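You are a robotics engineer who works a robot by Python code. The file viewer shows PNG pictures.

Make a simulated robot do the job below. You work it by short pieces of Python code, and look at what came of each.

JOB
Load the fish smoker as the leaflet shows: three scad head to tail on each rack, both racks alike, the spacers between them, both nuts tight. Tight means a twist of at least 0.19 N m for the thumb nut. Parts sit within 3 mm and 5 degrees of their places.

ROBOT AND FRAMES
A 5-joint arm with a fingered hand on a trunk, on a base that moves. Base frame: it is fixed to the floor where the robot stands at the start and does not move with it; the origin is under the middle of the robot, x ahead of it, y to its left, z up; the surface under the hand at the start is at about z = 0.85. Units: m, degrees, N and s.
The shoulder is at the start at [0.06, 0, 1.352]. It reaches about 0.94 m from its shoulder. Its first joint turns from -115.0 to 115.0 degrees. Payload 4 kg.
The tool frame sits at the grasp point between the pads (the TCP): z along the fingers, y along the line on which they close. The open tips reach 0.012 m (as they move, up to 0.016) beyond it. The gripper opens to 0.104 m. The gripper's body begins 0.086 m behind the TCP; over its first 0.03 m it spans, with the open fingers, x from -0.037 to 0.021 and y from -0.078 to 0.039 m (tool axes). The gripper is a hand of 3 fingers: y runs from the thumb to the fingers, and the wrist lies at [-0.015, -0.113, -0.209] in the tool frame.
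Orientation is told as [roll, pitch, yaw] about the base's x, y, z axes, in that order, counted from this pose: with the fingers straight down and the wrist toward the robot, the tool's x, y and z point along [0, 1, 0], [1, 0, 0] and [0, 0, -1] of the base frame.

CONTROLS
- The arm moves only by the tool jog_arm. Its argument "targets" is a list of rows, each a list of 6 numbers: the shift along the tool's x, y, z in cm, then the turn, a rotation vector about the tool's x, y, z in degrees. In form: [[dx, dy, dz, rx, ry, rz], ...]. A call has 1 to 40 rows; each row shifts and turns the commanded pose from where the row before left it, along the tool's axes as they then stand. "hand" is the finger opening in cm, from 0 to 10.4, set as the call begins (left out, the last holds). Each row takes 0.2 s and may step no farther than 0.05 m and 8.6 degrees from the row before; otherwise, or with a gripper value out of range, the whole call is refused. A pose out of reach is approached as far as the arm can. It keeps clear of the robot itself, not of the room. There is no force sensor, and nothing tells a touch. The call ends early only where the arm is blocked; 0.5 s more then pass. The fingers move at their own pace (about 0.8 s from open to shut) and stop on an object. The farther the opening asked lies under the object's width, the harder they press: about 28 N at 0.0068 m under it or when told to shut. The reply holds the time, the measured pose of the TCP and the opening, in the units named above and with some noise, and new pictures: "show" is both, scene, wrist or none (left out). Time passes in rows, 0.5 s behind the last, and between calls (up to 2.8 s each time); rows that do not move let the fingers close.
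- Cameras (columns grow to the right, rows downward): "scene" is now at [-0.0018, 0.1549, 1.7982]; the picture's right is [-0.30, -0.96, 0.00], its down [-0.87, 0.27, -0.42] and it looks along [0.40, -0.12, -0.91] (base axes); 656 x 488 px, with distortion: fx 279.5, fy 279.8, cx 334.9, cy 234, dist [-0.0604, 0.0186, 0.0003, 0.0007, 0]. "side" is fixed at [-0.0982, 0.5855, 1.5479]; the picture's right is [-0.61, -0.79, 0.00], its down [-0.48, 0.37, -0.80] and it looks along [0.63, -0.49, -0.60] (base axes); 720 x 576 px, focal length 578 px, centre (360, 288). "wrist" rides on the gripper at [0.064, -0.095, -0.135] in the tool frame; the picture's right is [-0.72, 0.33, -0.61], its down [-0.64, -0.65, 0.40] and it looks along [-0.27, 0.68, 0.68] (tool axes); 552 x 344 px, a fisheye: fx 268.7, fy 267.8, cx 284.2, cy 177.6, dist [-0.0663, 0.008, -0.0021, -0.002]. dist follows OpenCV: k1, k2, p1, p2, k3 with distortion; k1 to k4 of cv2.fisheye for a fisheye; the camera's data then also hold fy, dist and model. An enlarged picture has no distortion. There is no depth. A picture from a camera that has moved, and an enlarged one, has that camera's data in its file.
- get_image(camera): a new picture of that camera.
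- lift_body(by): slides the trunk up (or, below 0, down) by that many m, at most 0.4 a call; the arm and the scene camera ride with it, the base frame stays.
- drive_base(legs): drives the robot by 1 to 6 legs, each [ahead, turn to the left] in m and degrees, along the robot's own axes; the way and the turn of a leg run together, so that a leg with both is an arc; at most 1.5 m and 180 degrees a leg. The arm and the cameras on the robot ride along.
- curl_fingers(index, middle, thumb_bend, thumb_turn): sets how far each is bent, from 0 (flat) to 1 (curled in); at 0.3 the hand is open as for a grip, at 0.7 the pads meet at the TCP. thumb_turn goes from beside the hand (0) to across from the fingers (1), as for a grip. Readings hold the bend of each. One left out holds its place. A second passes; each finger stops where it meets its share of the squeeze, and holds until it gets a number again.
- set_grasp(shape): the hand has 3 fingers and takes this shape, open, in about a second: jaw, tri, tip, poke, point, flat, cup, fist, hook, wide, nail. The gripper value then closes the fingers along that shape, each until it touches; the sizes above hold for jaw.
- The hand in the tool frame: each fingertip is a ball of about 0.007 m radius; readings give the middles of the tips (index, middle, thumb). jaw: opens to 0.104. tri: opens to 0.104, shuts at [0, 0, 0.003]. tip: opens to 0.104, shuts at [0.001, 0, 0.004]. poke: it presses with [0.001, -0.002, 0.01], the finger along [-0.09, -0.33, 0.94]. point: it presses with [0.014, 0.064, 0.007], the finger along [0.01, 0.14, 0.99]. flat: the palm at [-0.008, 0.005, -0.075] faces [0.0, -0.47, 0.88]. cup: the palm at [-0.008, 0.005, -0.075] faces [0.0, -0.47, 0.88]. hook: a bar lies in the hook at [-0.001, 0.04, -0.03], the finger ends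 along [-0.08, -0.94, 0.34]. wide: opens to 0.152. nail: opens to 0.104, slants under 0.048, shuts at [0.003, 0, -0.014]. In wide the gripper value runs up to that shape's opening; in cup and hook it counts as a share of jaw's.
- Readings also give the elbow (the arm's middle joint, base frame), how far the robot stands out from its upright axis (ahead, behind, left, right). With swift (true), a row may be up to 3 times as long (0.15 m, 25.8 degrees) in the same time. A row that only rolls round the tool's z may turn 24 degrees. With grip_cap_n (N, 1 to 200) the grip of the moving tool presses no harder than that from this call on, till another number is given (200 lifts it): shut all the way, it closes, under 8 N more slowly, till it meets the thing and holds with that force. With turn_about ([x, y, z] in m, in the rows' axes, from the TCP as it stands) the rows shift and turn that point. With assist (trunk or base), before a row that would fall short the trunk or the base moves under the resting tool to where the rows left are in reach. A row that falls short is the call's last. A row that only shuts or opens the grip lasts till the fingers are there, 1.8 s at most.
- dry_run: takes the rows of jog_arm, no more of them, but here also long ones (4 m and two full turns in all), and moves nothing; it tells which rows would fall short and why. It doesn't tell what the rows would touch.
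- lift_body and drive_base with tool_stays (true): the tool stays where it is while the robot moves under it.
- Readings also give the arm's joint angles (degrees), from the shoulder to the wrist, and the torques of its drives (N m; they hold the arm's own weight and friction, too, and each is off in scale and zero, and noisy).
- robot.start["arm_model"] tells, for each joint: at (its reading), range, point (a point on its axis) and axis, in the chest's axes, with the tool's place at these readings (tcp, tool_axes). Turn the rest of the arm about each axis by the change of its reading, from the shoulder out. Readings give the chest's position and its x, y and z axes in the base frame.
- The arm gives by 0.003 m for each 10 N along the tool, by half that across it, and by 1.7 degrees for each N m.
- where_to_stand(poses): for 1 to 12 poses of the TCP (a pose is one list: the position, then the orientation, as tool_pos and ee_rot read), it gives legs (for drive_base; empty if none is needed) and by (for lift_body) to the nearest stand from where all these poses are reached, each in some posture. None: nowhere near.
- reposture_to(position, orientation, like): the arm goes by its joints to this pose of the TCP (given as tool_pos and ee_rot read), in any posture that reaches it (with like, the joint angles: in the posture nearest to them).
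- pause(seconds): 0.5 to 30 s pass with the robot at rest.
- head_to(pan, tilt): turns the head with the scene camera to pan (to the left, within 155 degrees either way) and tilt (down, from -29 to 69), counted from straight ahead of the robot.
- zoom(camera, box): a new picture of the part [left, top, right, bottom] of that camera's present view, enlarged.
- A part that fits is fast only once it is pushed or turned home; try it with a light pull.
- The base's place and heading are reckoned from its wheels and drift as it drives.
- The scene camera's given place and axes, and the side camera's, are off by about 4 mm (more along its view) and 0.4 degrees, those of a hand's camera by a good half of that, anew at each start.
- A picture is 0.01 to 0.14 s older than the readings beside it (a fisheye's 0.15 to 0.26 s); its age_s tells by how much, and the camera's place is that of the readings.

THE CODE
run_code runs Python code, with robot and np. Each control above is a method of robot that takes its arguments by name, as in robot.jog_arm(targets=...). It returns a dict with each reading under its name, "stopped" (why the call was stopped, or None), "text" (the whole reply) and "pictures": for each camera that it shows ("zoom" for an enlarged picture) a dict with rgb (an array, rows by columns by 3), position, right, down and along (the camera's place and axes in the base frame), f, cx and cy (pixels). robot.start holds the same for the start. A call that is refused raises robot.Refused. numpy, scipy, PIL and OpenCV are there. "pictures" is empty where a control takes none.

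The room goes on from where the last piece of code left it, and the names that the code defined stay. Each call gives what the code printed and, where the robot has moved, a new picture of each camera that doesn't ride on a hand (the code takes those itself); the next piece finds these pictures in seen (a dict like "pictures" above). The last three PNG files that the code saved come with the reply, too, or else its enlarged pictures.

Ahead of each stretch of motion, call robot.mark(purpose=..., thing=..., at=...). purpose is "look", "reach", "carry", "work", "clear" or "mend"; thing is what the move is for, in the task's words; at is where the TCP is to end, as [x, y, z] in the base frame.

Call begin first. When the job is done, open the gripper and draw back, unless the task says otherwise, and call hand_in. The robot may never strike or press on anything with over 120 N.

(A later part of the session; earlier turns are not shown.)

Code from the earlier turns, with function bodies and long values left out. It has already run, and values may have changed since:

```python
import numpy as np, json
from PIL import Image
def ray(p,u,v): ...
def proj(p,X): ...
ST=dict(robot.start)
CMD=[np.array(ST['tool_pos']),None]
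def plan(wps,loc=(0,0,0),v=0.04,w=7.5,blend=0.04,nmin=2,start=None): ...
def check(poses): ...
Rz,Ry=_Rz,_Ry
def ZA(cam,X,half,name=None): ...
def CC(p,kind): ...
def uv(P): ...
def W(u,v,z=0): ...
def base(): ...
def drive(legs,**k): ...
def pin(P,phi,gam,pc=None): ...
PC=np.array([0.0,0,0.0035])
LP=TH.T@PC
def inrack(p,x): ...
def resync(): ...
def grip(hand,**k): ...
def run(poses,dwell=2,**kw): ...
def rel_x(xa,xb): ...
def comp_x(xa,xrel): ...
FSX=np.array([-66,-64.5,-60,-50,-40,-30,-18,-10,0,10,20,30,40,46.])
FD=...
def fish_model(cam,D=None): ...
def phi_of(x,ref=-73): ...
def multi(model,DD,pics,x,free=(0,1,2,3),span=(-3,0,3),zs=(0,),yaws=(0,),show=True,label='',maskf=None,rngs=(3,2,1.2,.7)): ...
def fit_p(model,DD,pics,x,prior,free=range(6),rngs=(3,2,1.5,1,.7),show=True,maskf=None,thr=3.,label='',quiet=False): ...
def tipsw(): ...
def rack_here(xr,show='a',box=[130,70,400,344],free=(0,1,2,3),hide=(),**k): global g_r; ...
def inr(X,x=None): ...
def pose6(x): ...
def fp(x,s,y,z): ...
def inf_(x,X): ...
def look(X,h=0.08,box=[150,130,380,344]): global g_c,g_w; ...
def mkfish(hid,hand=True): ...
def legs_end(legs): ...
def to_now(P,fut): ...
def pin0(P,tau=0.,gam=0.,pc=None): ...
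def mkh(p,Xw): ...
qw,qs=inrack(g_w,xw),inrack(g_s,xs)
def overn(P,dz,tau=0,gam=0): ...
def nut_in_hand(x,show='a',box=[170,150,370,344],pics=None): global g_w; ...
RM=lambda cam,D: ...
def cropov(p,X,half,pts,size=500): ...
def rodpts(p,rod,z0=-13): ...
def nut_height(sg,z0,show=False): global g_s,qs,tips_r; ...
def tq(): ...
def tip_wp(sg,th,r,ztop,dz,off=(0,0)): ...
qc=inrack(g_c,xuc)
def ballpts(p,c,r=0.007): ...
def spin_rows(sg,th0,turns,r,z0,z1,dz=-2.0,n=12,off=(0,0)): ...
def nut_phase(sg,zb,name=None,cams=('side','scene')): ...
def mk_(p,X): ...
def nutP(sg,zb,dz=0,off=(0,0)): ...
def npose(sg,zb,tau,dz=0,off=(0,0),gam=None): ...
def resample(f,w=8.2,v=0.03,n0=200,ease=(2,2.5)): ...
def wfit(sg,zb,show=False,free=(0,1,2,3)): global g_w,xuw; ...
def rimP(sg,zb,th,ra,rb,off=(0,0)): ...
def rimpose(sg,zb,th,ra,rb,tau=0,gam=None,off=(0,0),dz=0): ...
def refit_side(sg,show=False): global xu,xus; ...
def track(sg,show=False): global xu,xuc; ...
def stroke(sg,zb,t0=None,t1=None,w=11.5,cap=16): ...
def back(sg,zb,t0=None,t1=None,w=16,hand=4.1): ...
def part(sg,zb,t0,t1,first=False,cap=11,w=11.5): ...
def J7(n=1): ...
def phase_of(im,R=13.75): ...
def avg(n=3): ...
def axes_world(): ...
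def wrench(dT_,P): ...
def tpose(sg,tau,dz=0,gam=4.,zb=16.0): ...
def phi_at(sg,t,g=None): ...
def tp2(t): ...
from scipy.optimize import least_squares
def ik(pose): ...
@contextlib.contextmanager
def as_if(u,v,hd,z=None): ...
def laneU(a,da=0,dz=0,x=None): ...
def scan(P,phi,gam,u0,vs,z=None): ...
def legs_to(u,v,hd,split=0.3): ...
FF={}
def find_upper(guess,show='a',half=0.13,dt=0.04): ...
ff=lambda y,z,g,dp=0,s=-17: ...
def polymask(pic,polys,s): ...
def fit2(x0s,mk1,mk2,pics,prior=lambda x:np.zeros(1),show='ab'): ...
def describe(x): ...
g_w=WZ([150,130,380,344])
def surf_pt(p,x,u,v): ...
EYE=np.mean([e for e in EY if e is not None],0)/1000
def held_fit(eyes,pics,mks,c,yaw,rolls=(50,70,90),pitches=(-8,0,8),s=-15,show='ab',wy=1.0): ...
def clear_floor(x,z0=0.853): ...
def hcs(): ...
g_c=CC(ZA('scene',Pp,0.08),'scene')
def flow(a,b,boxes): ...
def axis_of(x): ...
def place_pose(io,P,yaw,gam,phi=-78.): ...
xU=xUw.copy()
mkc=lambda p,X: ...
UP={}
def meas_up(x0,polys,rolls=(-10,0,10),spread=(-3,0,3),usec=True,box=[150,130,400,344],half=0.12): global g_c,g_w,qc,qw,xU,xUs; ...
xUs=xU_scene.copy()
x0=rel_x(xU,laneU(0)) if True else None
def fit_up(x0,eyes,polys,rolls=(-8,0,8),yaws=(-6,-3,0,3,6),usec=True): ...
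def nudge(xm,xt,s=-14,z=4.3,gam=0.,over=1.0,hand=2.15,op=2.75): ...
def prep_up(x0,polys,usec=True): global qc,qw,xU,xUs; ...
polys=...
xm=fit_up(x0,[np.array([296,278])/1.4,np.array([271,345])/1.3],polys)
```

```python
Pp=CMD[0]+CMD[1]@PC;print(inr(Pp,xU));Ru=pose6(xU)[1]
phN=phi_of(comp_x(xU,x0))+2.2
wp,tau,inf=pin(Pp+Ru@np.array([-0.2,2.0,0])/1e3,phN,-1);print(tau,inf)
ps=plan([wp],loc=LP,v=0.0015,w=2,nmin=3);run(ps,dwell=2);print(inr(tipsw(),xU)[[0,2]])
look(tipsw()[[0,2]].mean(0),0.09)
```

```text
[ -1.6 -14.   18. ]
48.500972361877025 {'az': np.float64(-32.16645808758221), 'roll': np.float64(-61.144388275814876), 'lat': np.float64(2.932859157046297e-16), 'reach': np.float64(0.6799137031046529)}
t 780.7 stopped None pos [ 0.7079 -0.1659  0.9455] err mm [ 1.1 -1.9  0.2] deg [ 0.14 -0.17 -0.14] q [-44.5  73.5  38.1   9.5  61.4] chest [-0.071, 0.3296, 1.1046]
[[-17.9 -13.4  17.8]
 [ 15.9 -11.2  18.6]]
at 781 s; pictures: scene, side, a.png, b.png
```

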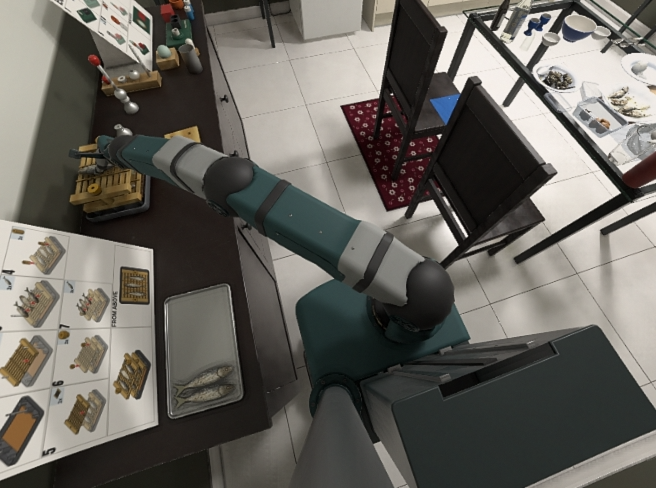

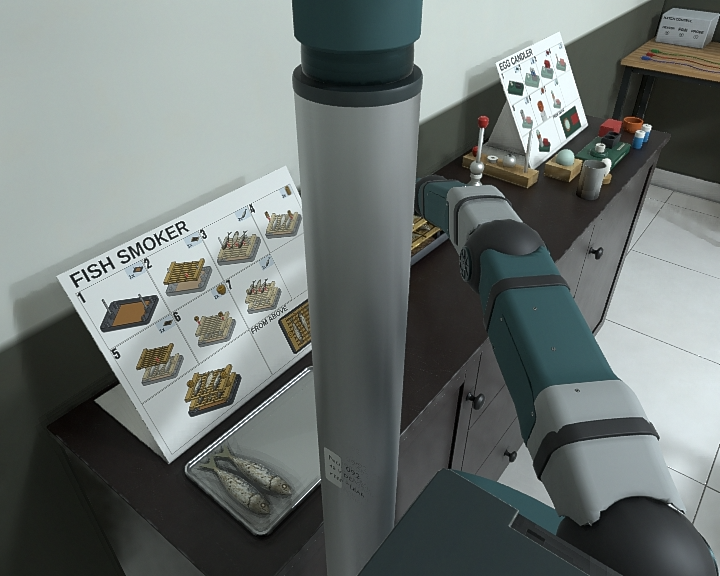

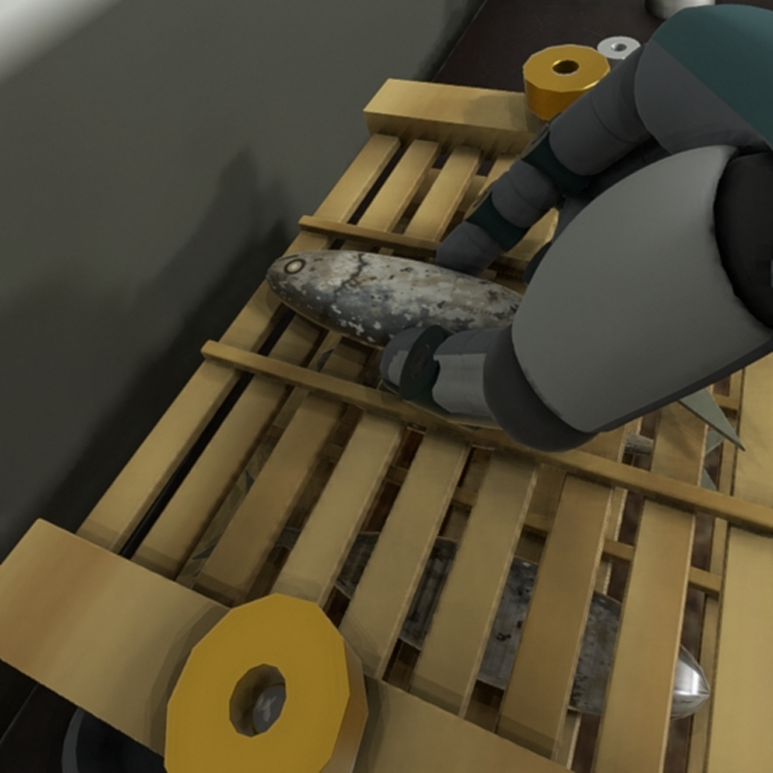

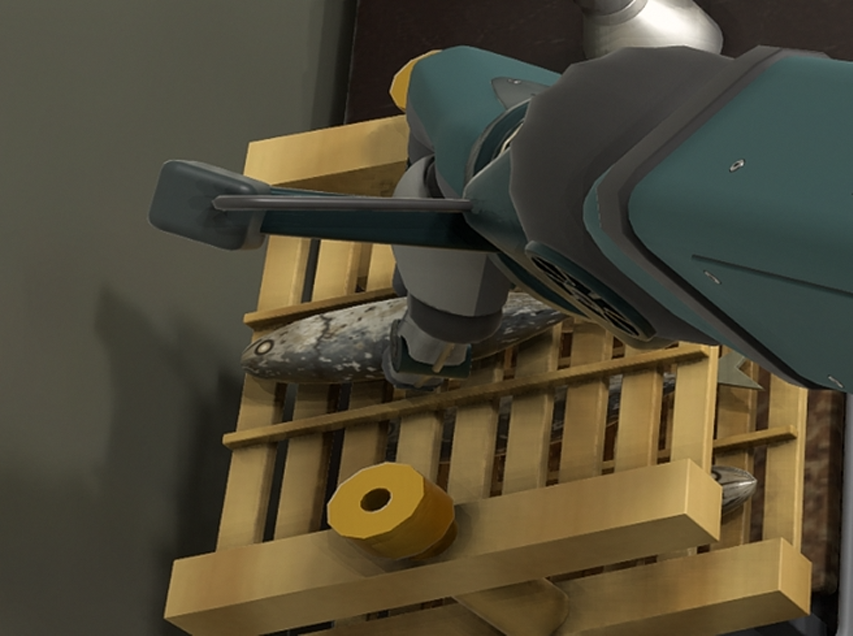

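```python
polys=[[[145,155],[270,175],[395,175],[405,40],[560,65],[853,45],[853,395],[790,390],[700,345],[640,345],[560,305],[510,290],[500,335],[472,350],[470,390],[380,392],[385,325],[405,295],[390,245],[250,255],[145,228]]]
prep_up(x0,polys)
xm=fit_up(x0,[np.array([294,265])/1.4,np.array([263,347])/1.3],polys)
```

```text
rack 1313 [   0.6968   -0.165     0.9251 -258.723     0.       -0.    ] n [130] med 0.12 score 93 {}
scene rack 1198 [   0.7011   -0.1644    0.9253 -258.8158    0.       -0.    ] n [151] med 0.19 score 89 {}
57 [ 0.7 -1.1 14.2] [88.8  2.2  1.8]
54 [ 0.5 -0.8 14.2] [89.6  1.5  2.3]
54 [ 1.1 -1.8 14.1] [87.4  3.8  0.9]
51 [ 0.9 -1.6 14.2] [87.9  3.5  1.1]
fish [ 0.0007 -0.001   0.0142 88.8724  2.2766  1.8517] n [50, 43] med 0.17 score 57
a,b,z [ 0.7 -1.  14.2] yaw,roll,pitch [88.9  2.3  1.9]
at 781 s; pictures: a.png, b.png
```

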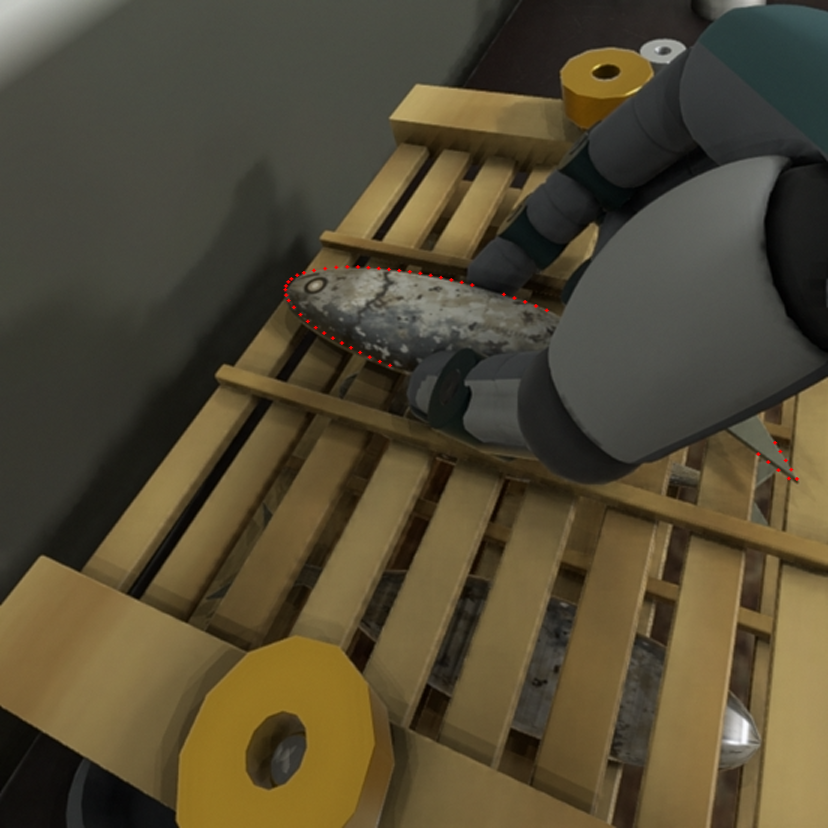

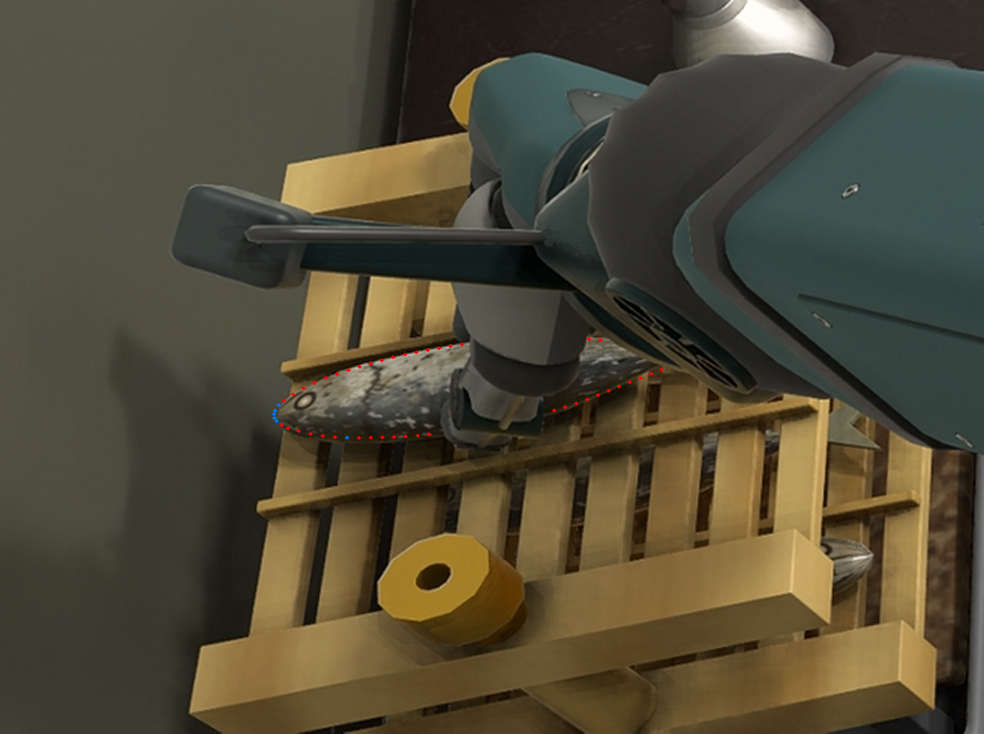

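```python
UP[0]=xm.copy()
print(FF)
c0=(np.array(FF[0][:3])+np.array(FF[1][:3]))/2
gt=CC(ZA('scene',c0,0.11),'scene');gs=CC(ZA('side',c0,0.11),'side')
Image.fromarray(gt['rgb']).save('a.png');Image.fromarray(gs['rgb']).save('b.png')
```

```text
{0: array([ 0.3675,  0.4131,  0.861 , 11.7905,  0.    ,  0.    ]), 1: array([ 0.3764,  0.3719,  0.861 , 11.8851,  0.    ,  0.    ]), 2: array([   0.3733,    0.3342,    0.861 , -168.2611,    0.    ,    0.    ])}
at 781 s; pictures: a.png, b.png
```

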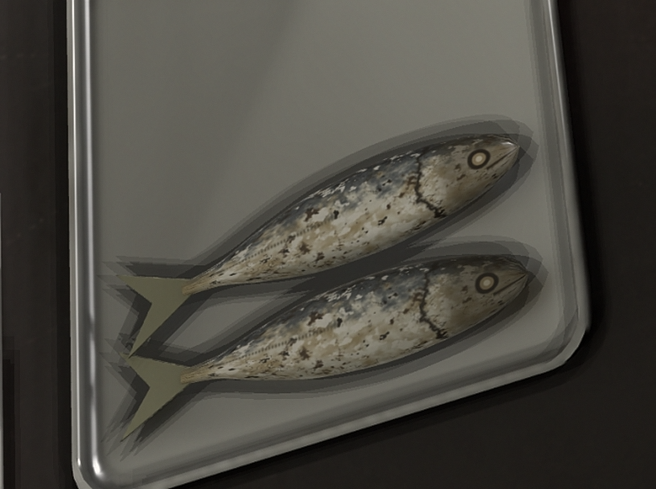

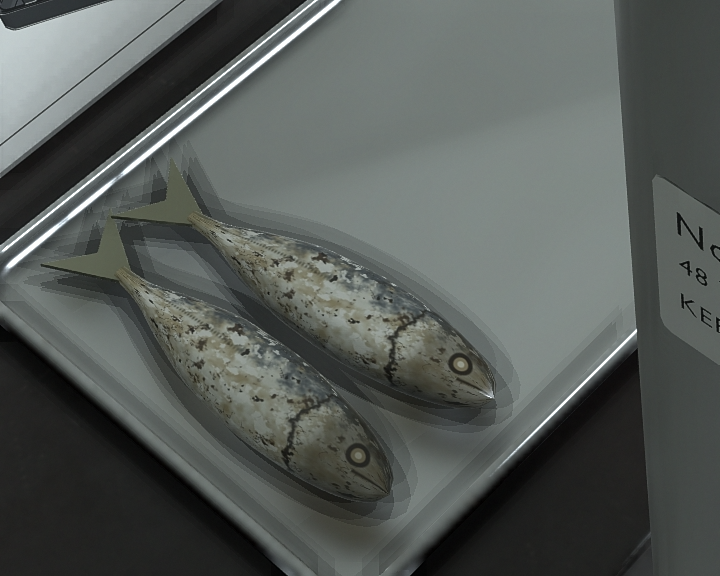

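```python
def onz(p,u,z):
    d=ray(p,u);d=d[1] if isinstance(d,tuple) else d;d=np.array(d).reshape(3);return p['position']+d*(z-p['position'][2])/d[2]
def flat_from(p,eye,ped,z=0.861,show=False,maskf=None):
    E=onz(p,eye,z+0.005);T=onz(p,ped,z);yaw=np.degrees(np.arctan2(*(T-E)[[1,0]]));c=E-Rz(yaw)@EYE
    return multi(fish_model,FD,[p],np.r_[c,yaw,0,0],free=(0,1,3),span=(-1,0,1),yaws=(-2,0,2),show=show,rngs=(2,1.2,.7),label='fish',maskf=maskf)
F2=flat_from(gt,(479,159),(185,288),show='a');F1=flat_from(gt,(486,283),(183,376),show='b')
print(uv(F2[:3]),uv(F1[:3]),inf_(F2,F1[:3]))
F2s=flat_from(gs,(460,363),(192,217));F1s=flat_from(gs,(358,455),(122,272));print(inf_(F2s,F1s[:3]))
```

```text
Traceback (most recent call last):
  File "code371", line 6, in <module>
    F2=flat_from(gt,(479,159),(185,288),show='a');F1=flat_from(gt,(486,283),(183,376),show='b')
  File "code371", line 4, in flat_from
    E=onz(p,eye,z+0.005);T=onz(p,ped,z);yaw=np.degrees(np.arctan2(*(T-E)[[1,0]]));c=E-Rz(yaw)@EYE
  File "code371", line 2, in onz
    d=ray(p,u);d=d[1] if isinstance(d,tuple) else d;d=np.array(d).reshape(3);return p['position']+d*(z-p['position'][2])/d[2]
TypeError: ray() missing 1 required positional argument: 'v'
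at 781 s; pictures: none, as the robot has not moved
```

```python
def onz(p,u,z):
    d=ray(p,*u);d=d[1] if isinstance(d,tuple) else d;d=np.array(d).reshape(3);return p['position']+d*(z-p['position'][2])/d[2]
F2=flat_from(gt,(479,159),(185,288),show='a');F1=flat_from(gt,(486,283),(183,376),show='b')
print(uv(F2[:3]),uv(F1[:3]),inf_(F2,F1[:3]))
F2s=flat_from(gs,(460,363),(192,217));F1s=flat_from(gs,(358,455),(122,272));print(inf_(F2s,F1s[:3]))
```

```text
fish 594 [ 0.3727  0.3841  0.861  18.5681  0.      0.    ] n [108] med 0.16 score 70 {}
fish 638 [ 0.3676  0.4148  0.861  11.8197  0.      0.    ] n [108] med 0.16 score 70 {}
[0.457  0.2786] [0.4598 0.3096] [ 5.  30.7  0. ]
fish 541 [ 0.3832  0.4059  0.861  19.5466  0.      0.    ] n [107] med 0.12 score 75 {}
fish 590 [ 0.3761  0.4361  0.861  13.1008  0.      0.    ] n [108] med 0.14 score 70 {}
[ 3.5 30.8  0. ]
at 781 s; pictures: a.png, b.png
```

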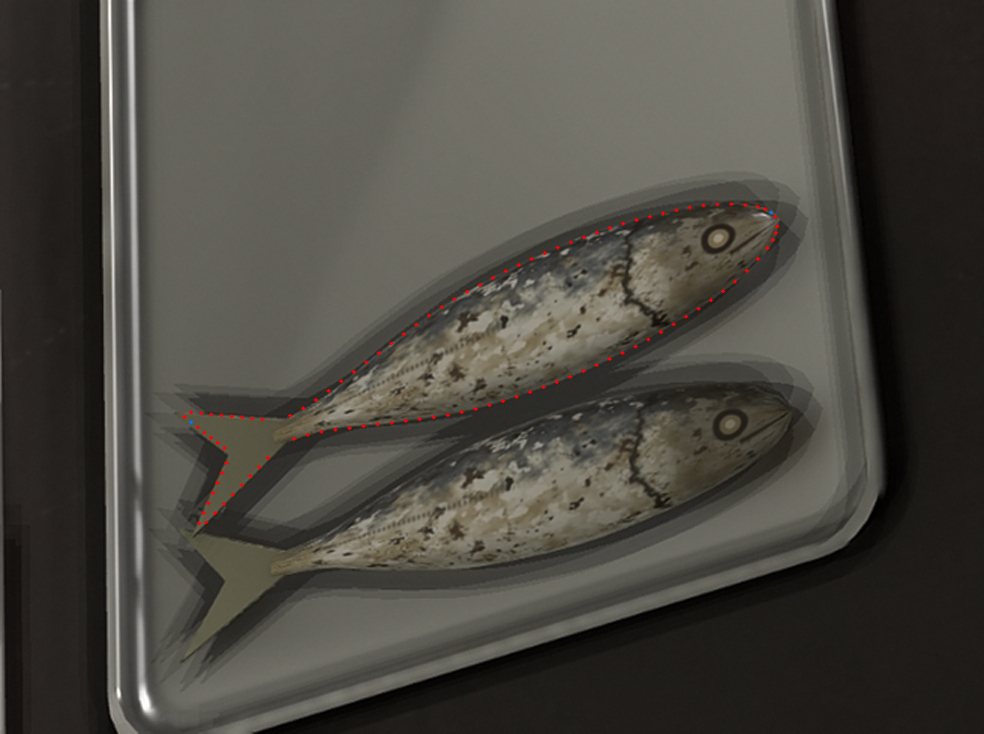

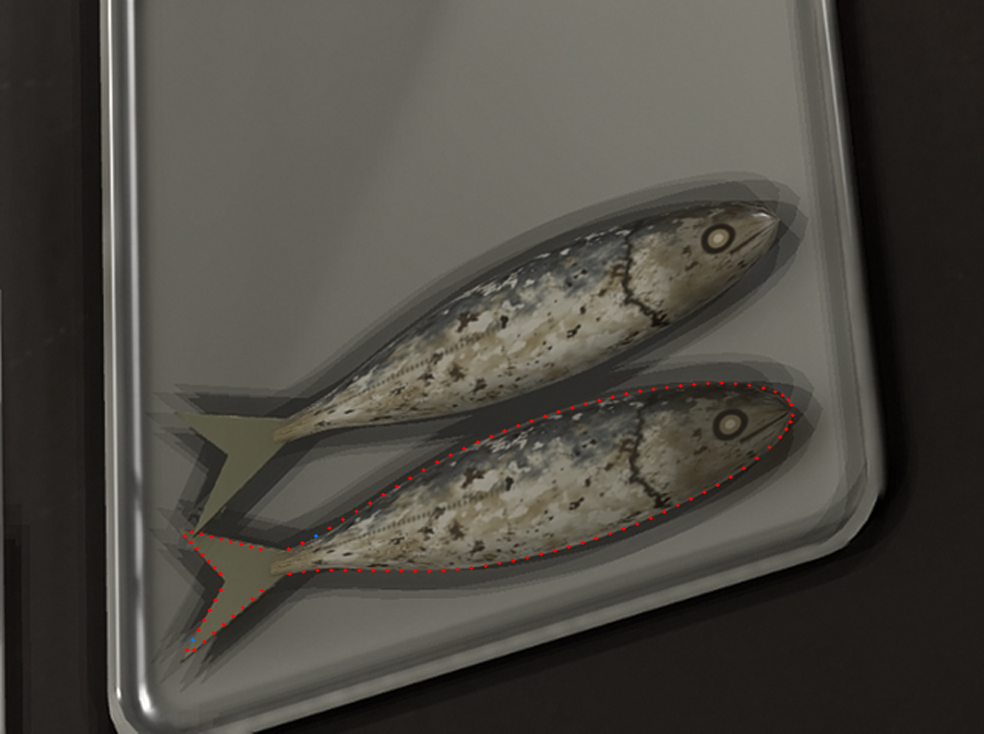

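```python
F2d=np.r_[fp(F2,0,-14,0),F2[3:]]
tR=laneU(-50);print(tR,phi_of(tR))
for v in(0.28,0.295,0.31,0.325):
  with as_if(0.014,v,-76.5):
    print(v,[(g,round(pin(fp(tR,-18,13,9),phi_of(tR),g)[1],1),round(float(pin(fp(tR,-18,13,9),phi_of(tR),g)[2]['reach']),3)) for g in(10,6,0)])
for v in(0.62,0.65,0.68,0.71,0.74):
  with as_if(0.016,v,-76.5):
    print(v,[(g,round(pin(fp(F2d,-18,0,4),phi_of(F2d),g)[1],1),round(float(pin(fp(F2d,-18,0,4),phi_of(F2d),g)[2]['reach']),3)) for g in(10,6,0)])
```

```text
[   0.7066   -0.214     0.9391 -348.723     0.        0.    ] -78.72302910713466
0.28 [(10, 38.9, 0.678), (6, 44.2, 0.658), (0, 51.2, 0.637)]
0.295 [(10, 37.6, 0.692), (6, 42.8, 0.672), (0, 49.6, 0.65)]
0.31 [(10, 36.5, 0.706), (6, 41.5, 0.686), (0, 48.0, 0.664)]
0.325 [(10, 35.4, 0.719), (6, 40.3, 0.7), (0, 46.6, 0.677)]
0.62 [(10, 40.0, 0.357), (6, 45.6, 0.343), (0, 52.7, 0.333)]
0.65 [(10, 35.6, 0.385), (6, 40.5, 0.369), (0, 46.9, 0.354)]
0.68 [(10, 32.2, 0.411), (6, 36.6, 0.395), (0, 42.4, 0.377)]
0.71 [(10, 29.4, 0.438), (6, 33.4, 0.421), (0, 38.8, 0.402)]
0.74 [(10, 27.1, 0.465), (6, 30.8, 0.448), (0, 35.8, 0.427)]
at 781 s; pictures: none, as the robot has not moved
```

```python
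vP=0.65;d=vP-base()[1];fut=legs_end([[-d,0]]);print(fut,uv(np.array(fut[:2])))
Ph=fp(F2,-18,0,34);phH=phi_of(F2)
Pp=CMD[0]+CMD[1]@PC
robot.mark(purpose='clear',thing='scad in the middle lane of the upper rack',at=[float(a) for a in Pp+[0,0,0.04]])
grip(2.55)
w0=pin(Pp+[0,0,0.012],phN,-1)[0]
ps0=plan([w0],loc=LP,v=0.006);run(ps0,dwell=0)
robot.mark(purpose='reach',thing='scad for the right lane of the upper rack',at=[float(a) for a in fp(F2,-18,0,8)])
Pn=to_now(Ph,fut);wEnd,tau,inf=pin(Pn,phH+ST['robot x, y, heading'][2]-fut[2],2);print(tau,inf,uv(Pn))
w1=pin(Pp+[-0.008,0.006,0.045],phN,0)[0];P2=W(0.50,-0.16,0.98);w2=pin0(P2,46,1)[0]
ps=plan([w1,w2,wEnd],loc=LP,v=0.035,blend=0.04);check(ps)
for p in ps[:10]: print(inr(p[0]+p[1]@PC,xU))
```

```text
(np.float64(-0.14330529011821908), np.float64(0.6342638884075004), -76.6) [0.0201 0.6499]
t 781.7 width 0.0249 tips [[1.4, 18.8, 4.0], [-7.5, -4.8, -47.9], [1.4, -19.7, 2.9]] pos [0.7075, -0.1659, 0.9458] [  0.33 -24.48  -8.7   -1.01  -0.14]
t 782.9 stopped None pos [ 0.708  -0.1638  0.9565] err mm [ 1.2  0.2 -0.8] deg [ 0.14 -0.15 -0.14] q [-44.5  72.2  38.9  10.1  61.4] chest [-0.071, 0.3295, 1.1046]
46.17350252028768 {'az': np.float64(-26.726254178422355), 'roll': np.float64(-61.67629427559676), 'lat': np.float64(2.1874654658683217e-15), 'reach': np.float64(0.33834995233003945)} [ 0.433  -0.0381]
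n 14 reach 0.338..0.676 roll [-61. -62.] az [-32. -27.]
[  2.  -10.1  42.7]
[15.3  2.2 59.6]
[39.7 24.9 61.3]
[64.2 47.6 60. ]
[88.6 70.4 58.8]
[113.1  93.2  57.6]
[137.5 115.9  56.4]
[162.5 137.5  51.5]
[187.5 155.9  39.4]
[211.8 171.2  22.2]
at 783 s; pictures: scene, side
```

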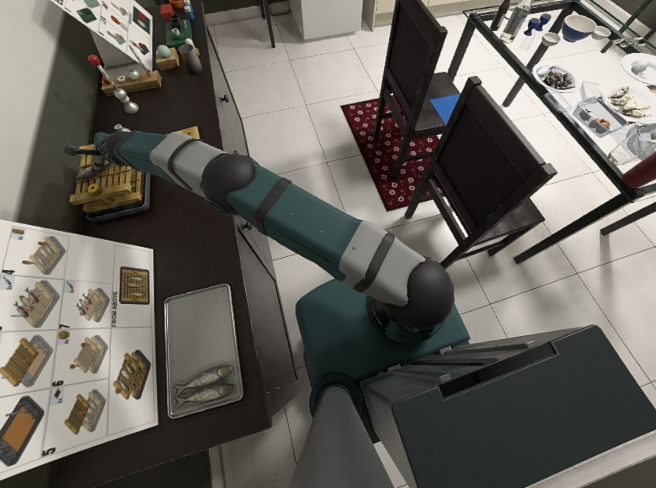

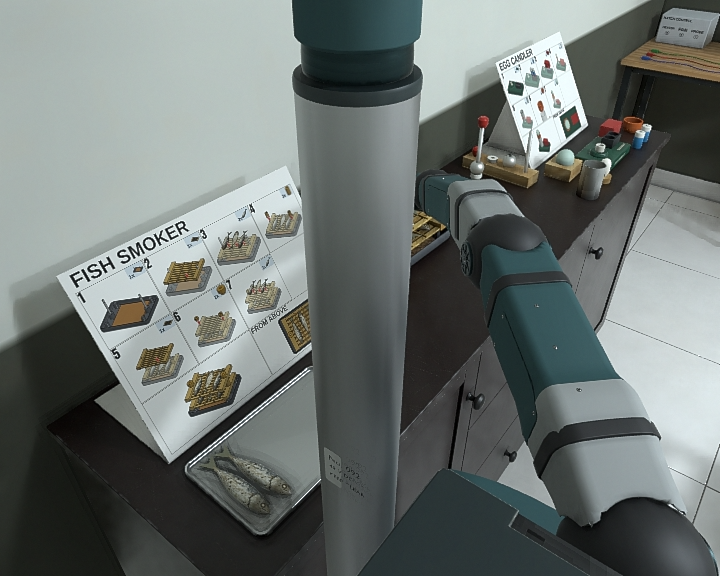

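```python
r=run(ps,dwell=0,hand=1.75,grip_cap_n=5)
g_c=CC(ZA('scene',xUs[:3],0.12),'scene');gM=g_c
Image.fromarray(g_c['rgb']).save('c.png')
drive([[float(-d),0.0]]);resync()
look(F2[:3],0.09,box=[150,130,400,344])
```

```text
t 786.3 stopped None pos [0.4253 0.0696 0.8978] err mm [-1.1 -1.   0.4] deg [0.04 0.2  0.04] q [-49.8  32.4 134.4 -41.6  61.7] chest [-0.0709, 0.3295, 1.1046]
t 788.4 stopped None base u,v,heading [  0.0169   0.6507 -76.7   ] shoulder [0.0161 0.5881] tool [0.3506, 0.3727, 0.8968] err [-0.9 -0.1 -1.7]
resync [-0.9 -0.3 -1.2] [ 0.06  0.01 -0.03]
at 788 s; pictures: scene, side, c.png, a.png, b.png
```

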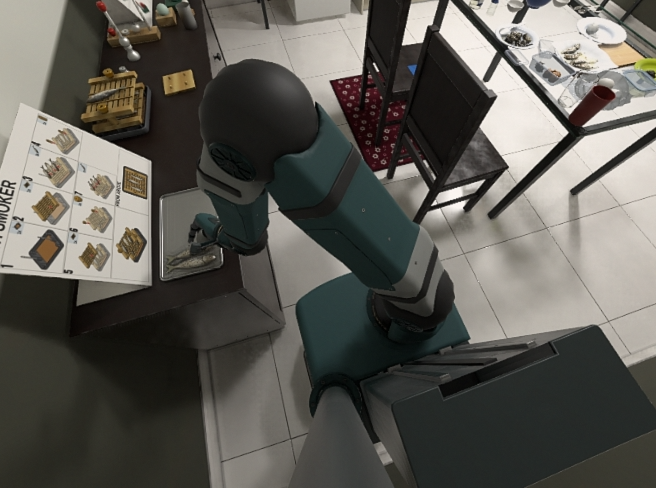

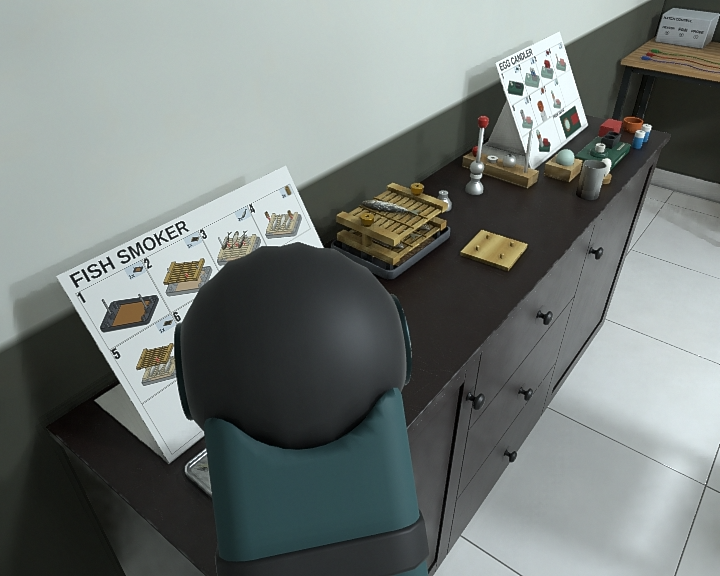

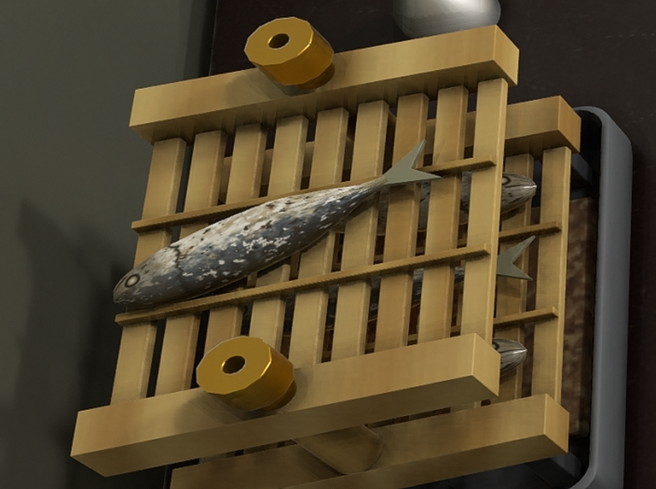

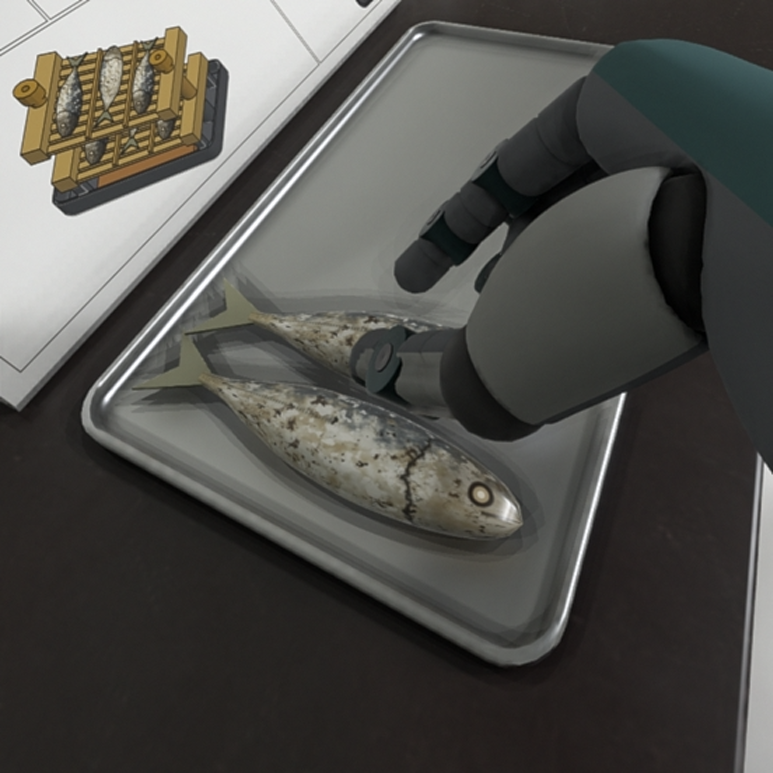

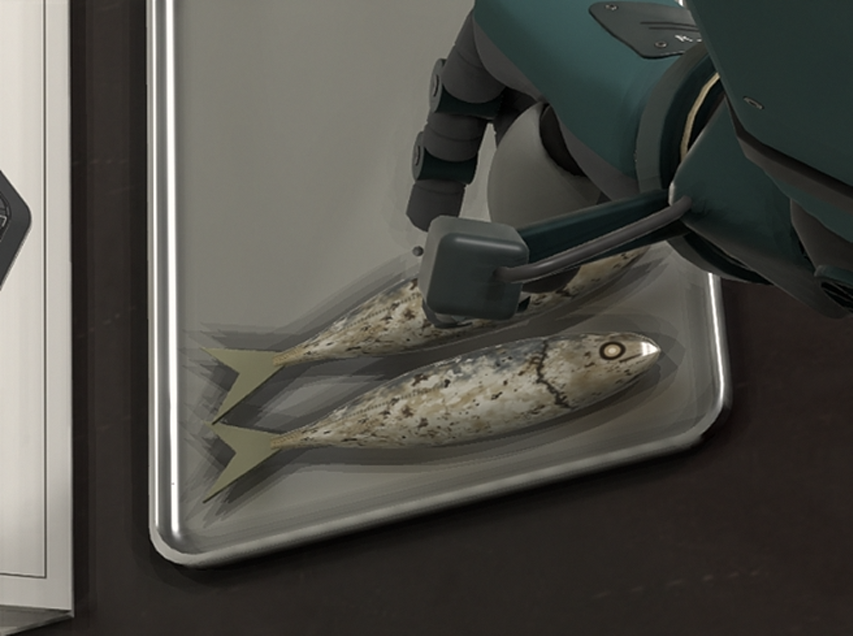

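```python
xUs=multi(RM,{},[gM],xUs,free=(0,1,3),span=(-1,0,1),show=False,rngs=(2,1.2,.7),label='scene rack');qM=inrack(gM,xUs)
xm=flat_from(qM,(132,282),(383,181),z=0.014,show='c');print(xm,[np.round(1000*fp(xm,s,y,0),1) for s,y in[(-66,0),(68,16),(68,-16)]])
UP[0]=xm.copy()
F1w=flat_from(g_w,np.array([481,493])/1.4,np.array([205,380])/1.4,show='a',maskf=mkh)
F2w=multi(fish_model,FD,[g_w],comp_x(F1w,rel_x(F1,F2)),free=(0,1,3),span=(-1,0,1),show='b',rngs=(2,1.2,.7),maskf=mkh,label='f2');print(comp_x(F1w,rel_x(F1,F2)))
print(inf_(F2w,tipsw()))
```

```text
scene rack 2191 [   0.7009   -0.1644    0.9253 -258.7299    0.       -0.    ] n [270] med 0.23 score 147 {}
fish 737 [ -0.0043  -0.0103   0.014  109.5378   0.       0.    ] n [103] med 0.21 score 57 {}
[ -0.0043  -0.0103   0.014  109.5378   0.       0.    ] [array([ 17.8, -72.5,  14. ]), array([-42.1,  48.5,  14. ]), array([-11.9,  59.2,  14. ])]
fish 514 [ 0.3651  0.4059  0.861  11.2704  0.      0.    ] n [91] med 0.18 score 54 {}
f2 326 [ 0.3709  0.3753  0.861  18.0221  0.      0.    ] n [62] med 0.23 score 32 {}
[ 0.3699  0.3751  0.861  18.0188  0.      0.    ]
[[-17.1 -11.4  32.6]
 [-60.2   6.   63. ]
 [-18.4  19.2  35.5]]
at 788 s; pictures: c.png, a.png, b.png
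```

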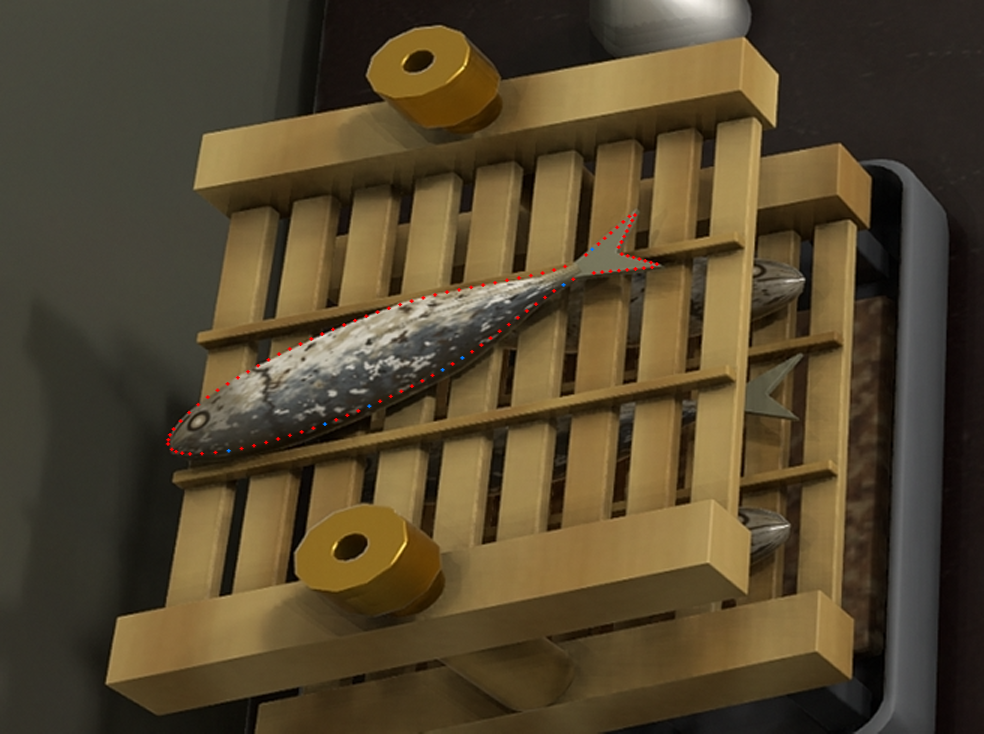

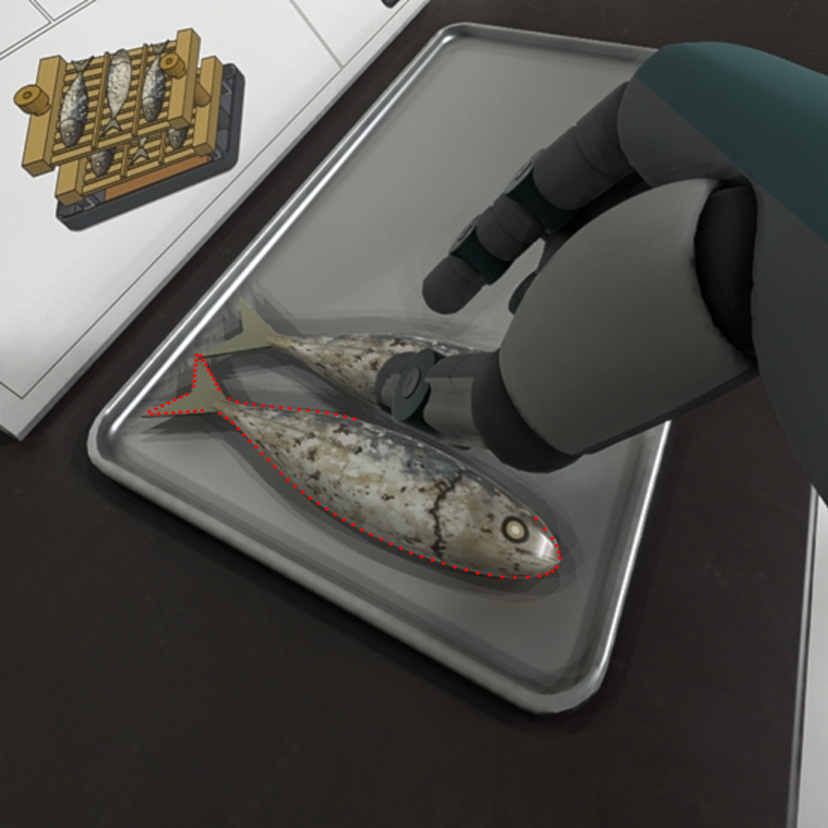

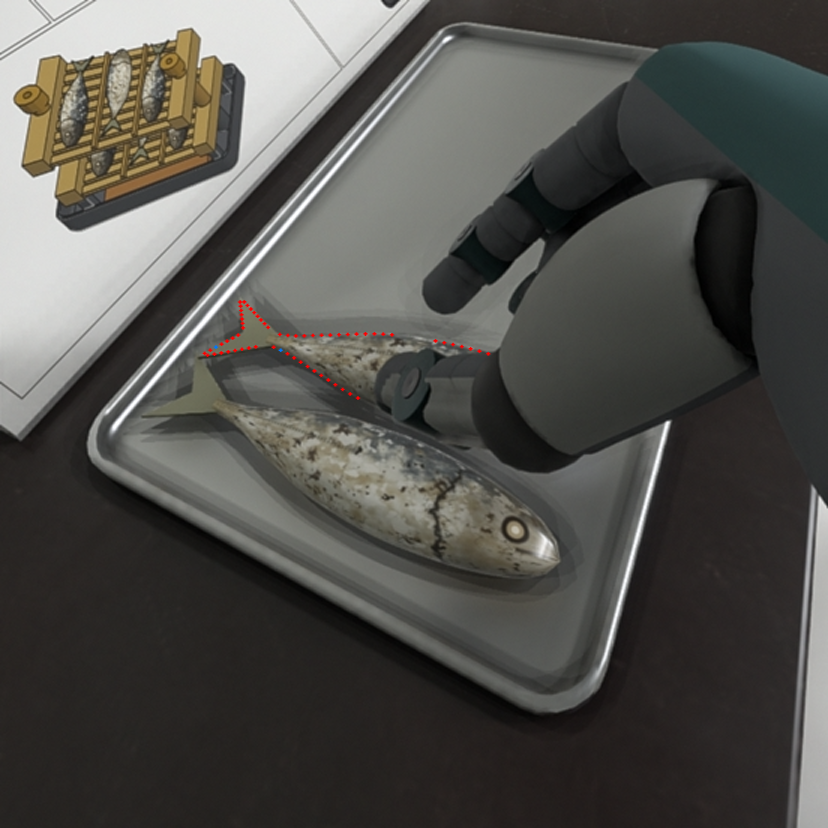

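```python
import os
fs=sorted([f for f in os.listdir('.') if f.endswith('.png')],key=lambda f:os.path.getmtime(f));print(len(fs),fs[-40:])
```

```text
3 ['c.png', 'a.png', 'b.png']
at 788 s; pictures: none, as the robot has not moved
```

```python
print(FSX)
for z in(-3,0,3):
    x=F1w.copy();d=x[:3]-g_w['position'];x[:3]+=d*z/1e3/d[2]
    print(fit_p(fish_model,FD,[g_w],x,lambda x:np.array([x[4]/2,x[5]/2]),maskf=mkh,show=False,rngs=(1.5,1,.7,.7))[0])
F1c=flat_from(g_c,np.array([612,351])/1.3,np.array([275,440])/1.3);print(inf_(F1w,F1c[:3]))
```

```text
[-66.  -64.5 -60.  -50.  -40.  -30.  -18.  -10.    0.   10.   20.   30.   40.   46. ]
 [ 0.366   0.4057  0.8595 11.113  -0.0228 -0.0688] n [89] med 0.15 score 59
[ 0.366   0.4057  0.8595 11.113  -0.0228 -0.0688]
 [ 0.3651  0.4059  0.8611 11.2176 -0.069   0.1941] n [90] med 0.15 score 61
[ 0.3651  0.4059  0.8611 11.2176 -0.069   0.1941]
 [ 0.3651  0.4059  0.8611 11.2131 -0.0718  0.1576] n [90] med 0.14 score 61
[ 0.3651  0.4059  0.8611 11.2131 -0.0718  0.1576]
fish 568 [ 0.3668  0.4092  0.861  11.3195  0.      0.    ] n [107] med 0.25 score 56 {}
[2.3 2.9 0. ]
at 788 s; pictures: none, as the robot has not moved
```

```python
F2w=np.array([0.3704,0.3752,0.8607,18.0,0,0]);ph=phi_of(F2w)
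f=lambda y,z,g,dp=0:pin(fp(F2w,-17,y,z),ph+dp,g)[0]
print(pin(fp(F2w,-17,0,8),ph,2)[1],pin(fp(F2w,-17,-20,5),ph-4,11)[1:])
ps=plan([f(0,14,2),f(0,7.6,2)],loc=LP,v=0.008,blend=0.0);run(ps,dwell=0)
robot.mark(purpose='work',thing='scad for the right lane of the upper rack',at=[float(a) for a in fp(F2w,-17,-14,8)])
ps=plan([f(-15,7.6,2)],loc=LP,v=0.004);ps+=plan([f(-15,14,3),f(-20,17,11,-4)],loc=LP,v=0.005,w=5,blend=0.003,start=ps[-1]);check(ps);run(ps,dwell=2)
look(F2w[:3],0.09,box=[150,130,400,344])
```

```text
46.60251896432165 (40.21047461029023, {'az': np.float64(-28.614288583412222), 'roll': np.float64(-64.76071574396587), 'lat': np.float64(-4.819639139371912e-16), 'reach': np.float64(0.37959570606746884)})
t 790.1 stopped None pos [0.3514 0.3688 0.872 ] err mm [-0.4 -0.3  1.3] deg [-0.06 -0.12 -0.  ] q [-49.5  37.6 132.9 -45.9  62. ] chest [-0.1468, 0.6333, 1.1057]
n 11 reach 0.349..0.380 roll [-62. -65.] az [-27. -29.]
t 793.2 stopped None pos [0.3587 0.3504 0.8792] err mm [ 0.3  0.5 -1.1] deg [-0.09 -0.07  0.09] q [-48.   33.1 126.8 -24.2  64.5] chest [-0.1464, 0.6332, 1.1057]
at 793 s; pictures: scene, side, a.png, b.png
```

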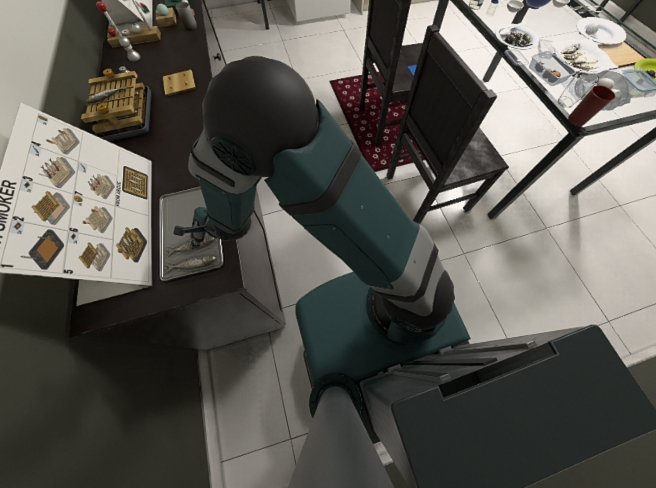

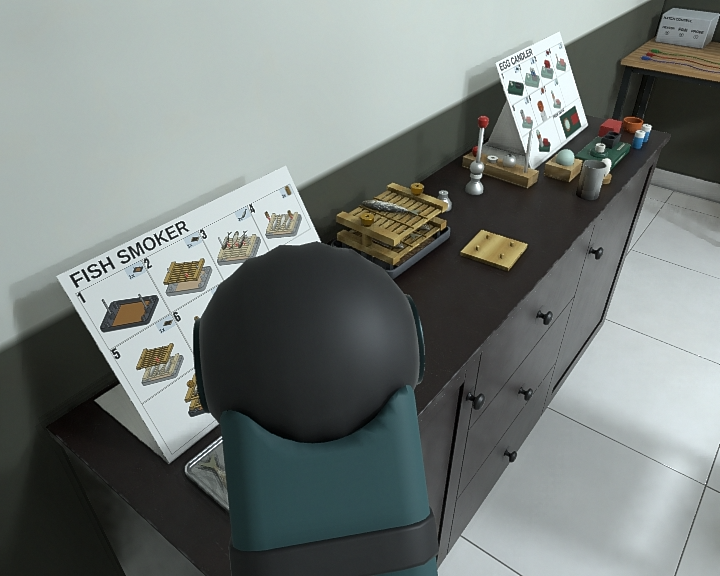

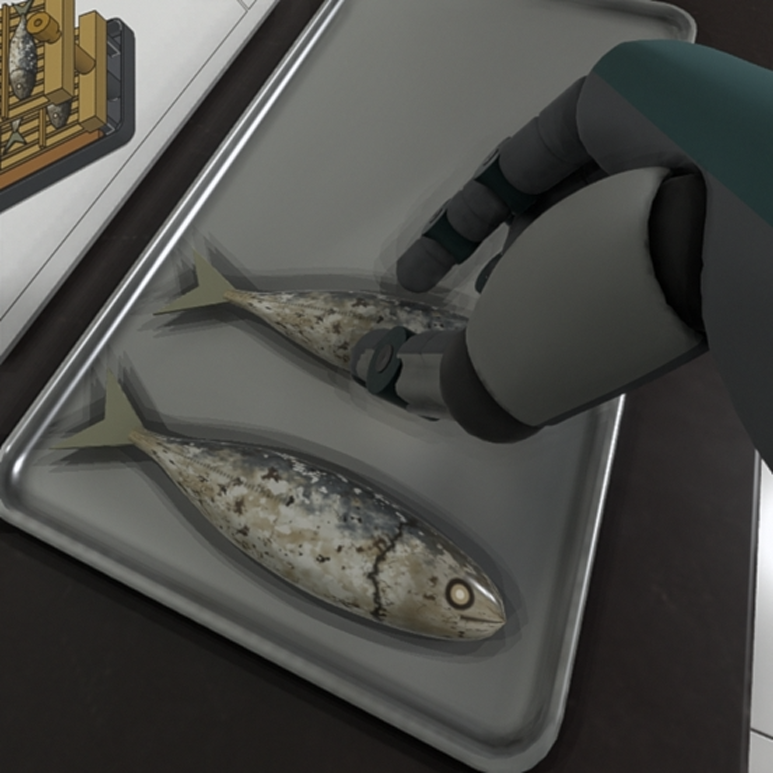

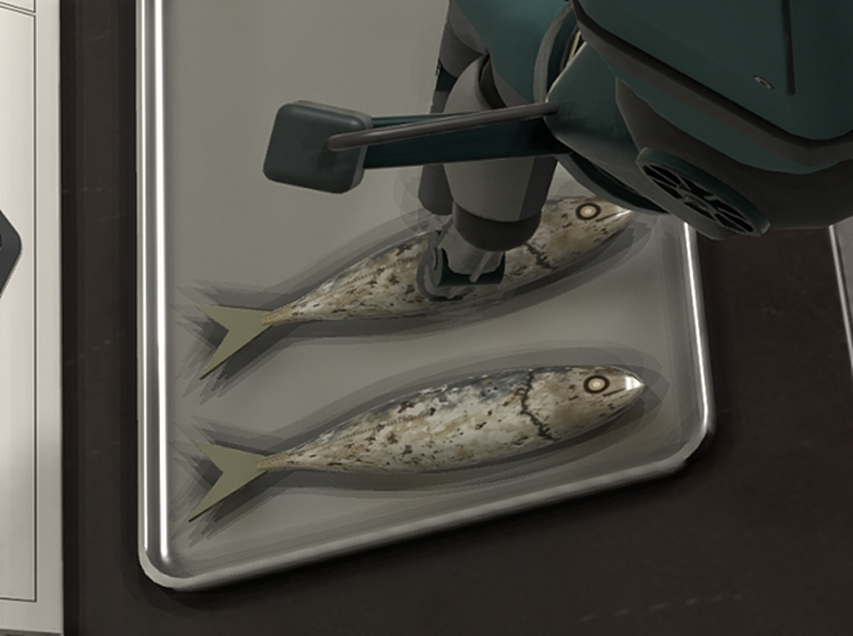

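```python
F1w=flat_from(g_w,np.array([460,593])/1.4,np.array([135,437])/1.4,maskf=mkh)
F1z=fit_p(fish_model,FD,[g_w],F1w,lambda x:np.array([x[4]/2,x[5]/2]),maskf=mkh,show=False,rngs=(1.5,1,.7,.7))[0]
F1c=flat_from(g_c,np.array([597,384])/1.3,np.array([260,465])/1.3)
mkc=polymask(g_c,[[[415,150],[410,300],[505,300],[545,200],[640,205],[853,240],[853,0],[415,0]]],1.3)
F2c=flat_from(g_c,np.array([588,211])/1.3,np.array([265,320])/1.3,maskf=mkc,show='b')
F2a=comp_x(F1w,rel_x(F1c,F2c));print(F2a)
F2b=multi(fish_model,FD,[g_w],F2a,free=(0,1,3),span=(-1,0,1),show='a',rngs=(1.5,1.2,.7),maskf=mkh,label='f2')
print(inf_(F2a,tipsw())[[0,2]],inf_(F2b,tipsw())[[0,2]],ST['fingertips'])
```

```text
fish 575 [0.3644 0.4093 0.861  9.2329 0.     0.    ] n [109] med 0.25 score 59 {}
 [ 0.3645  0.4093  0.8605  9.1823 -0.0575 -0.1154] n [110] med 0.16 score 73
fish 561 [0.3671 0.4098 0.861  9.3088 0.     0.    ] n [107] med 0.24 score 56 {}
fish 474 [ 0.3751  0.3583  0.861  15.3493  0.      0.    ] n [81] med 0.19 score 49 {}
[ 0.3723  0.3578  0.861  15.2734  0.      0.    ]
f2 339 [ 0.3726  0.3579  0.861  15.5979  0.      0.    ] n [65] med 0.23 score 34 {}
[[-13.3 -18.7  13.8]
 [-13.1  11.5  19.2]] [[-13.7 -18.7  13.8]
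 [-13.3  11.5  19.2]] [[0.0003, 0.0155, 0.0036], [-0.0085, -0.0037, -0.0473], [-0.0004, -0.0152, 0.0037]]
at 793 s; pictures: b.png, a.png
```

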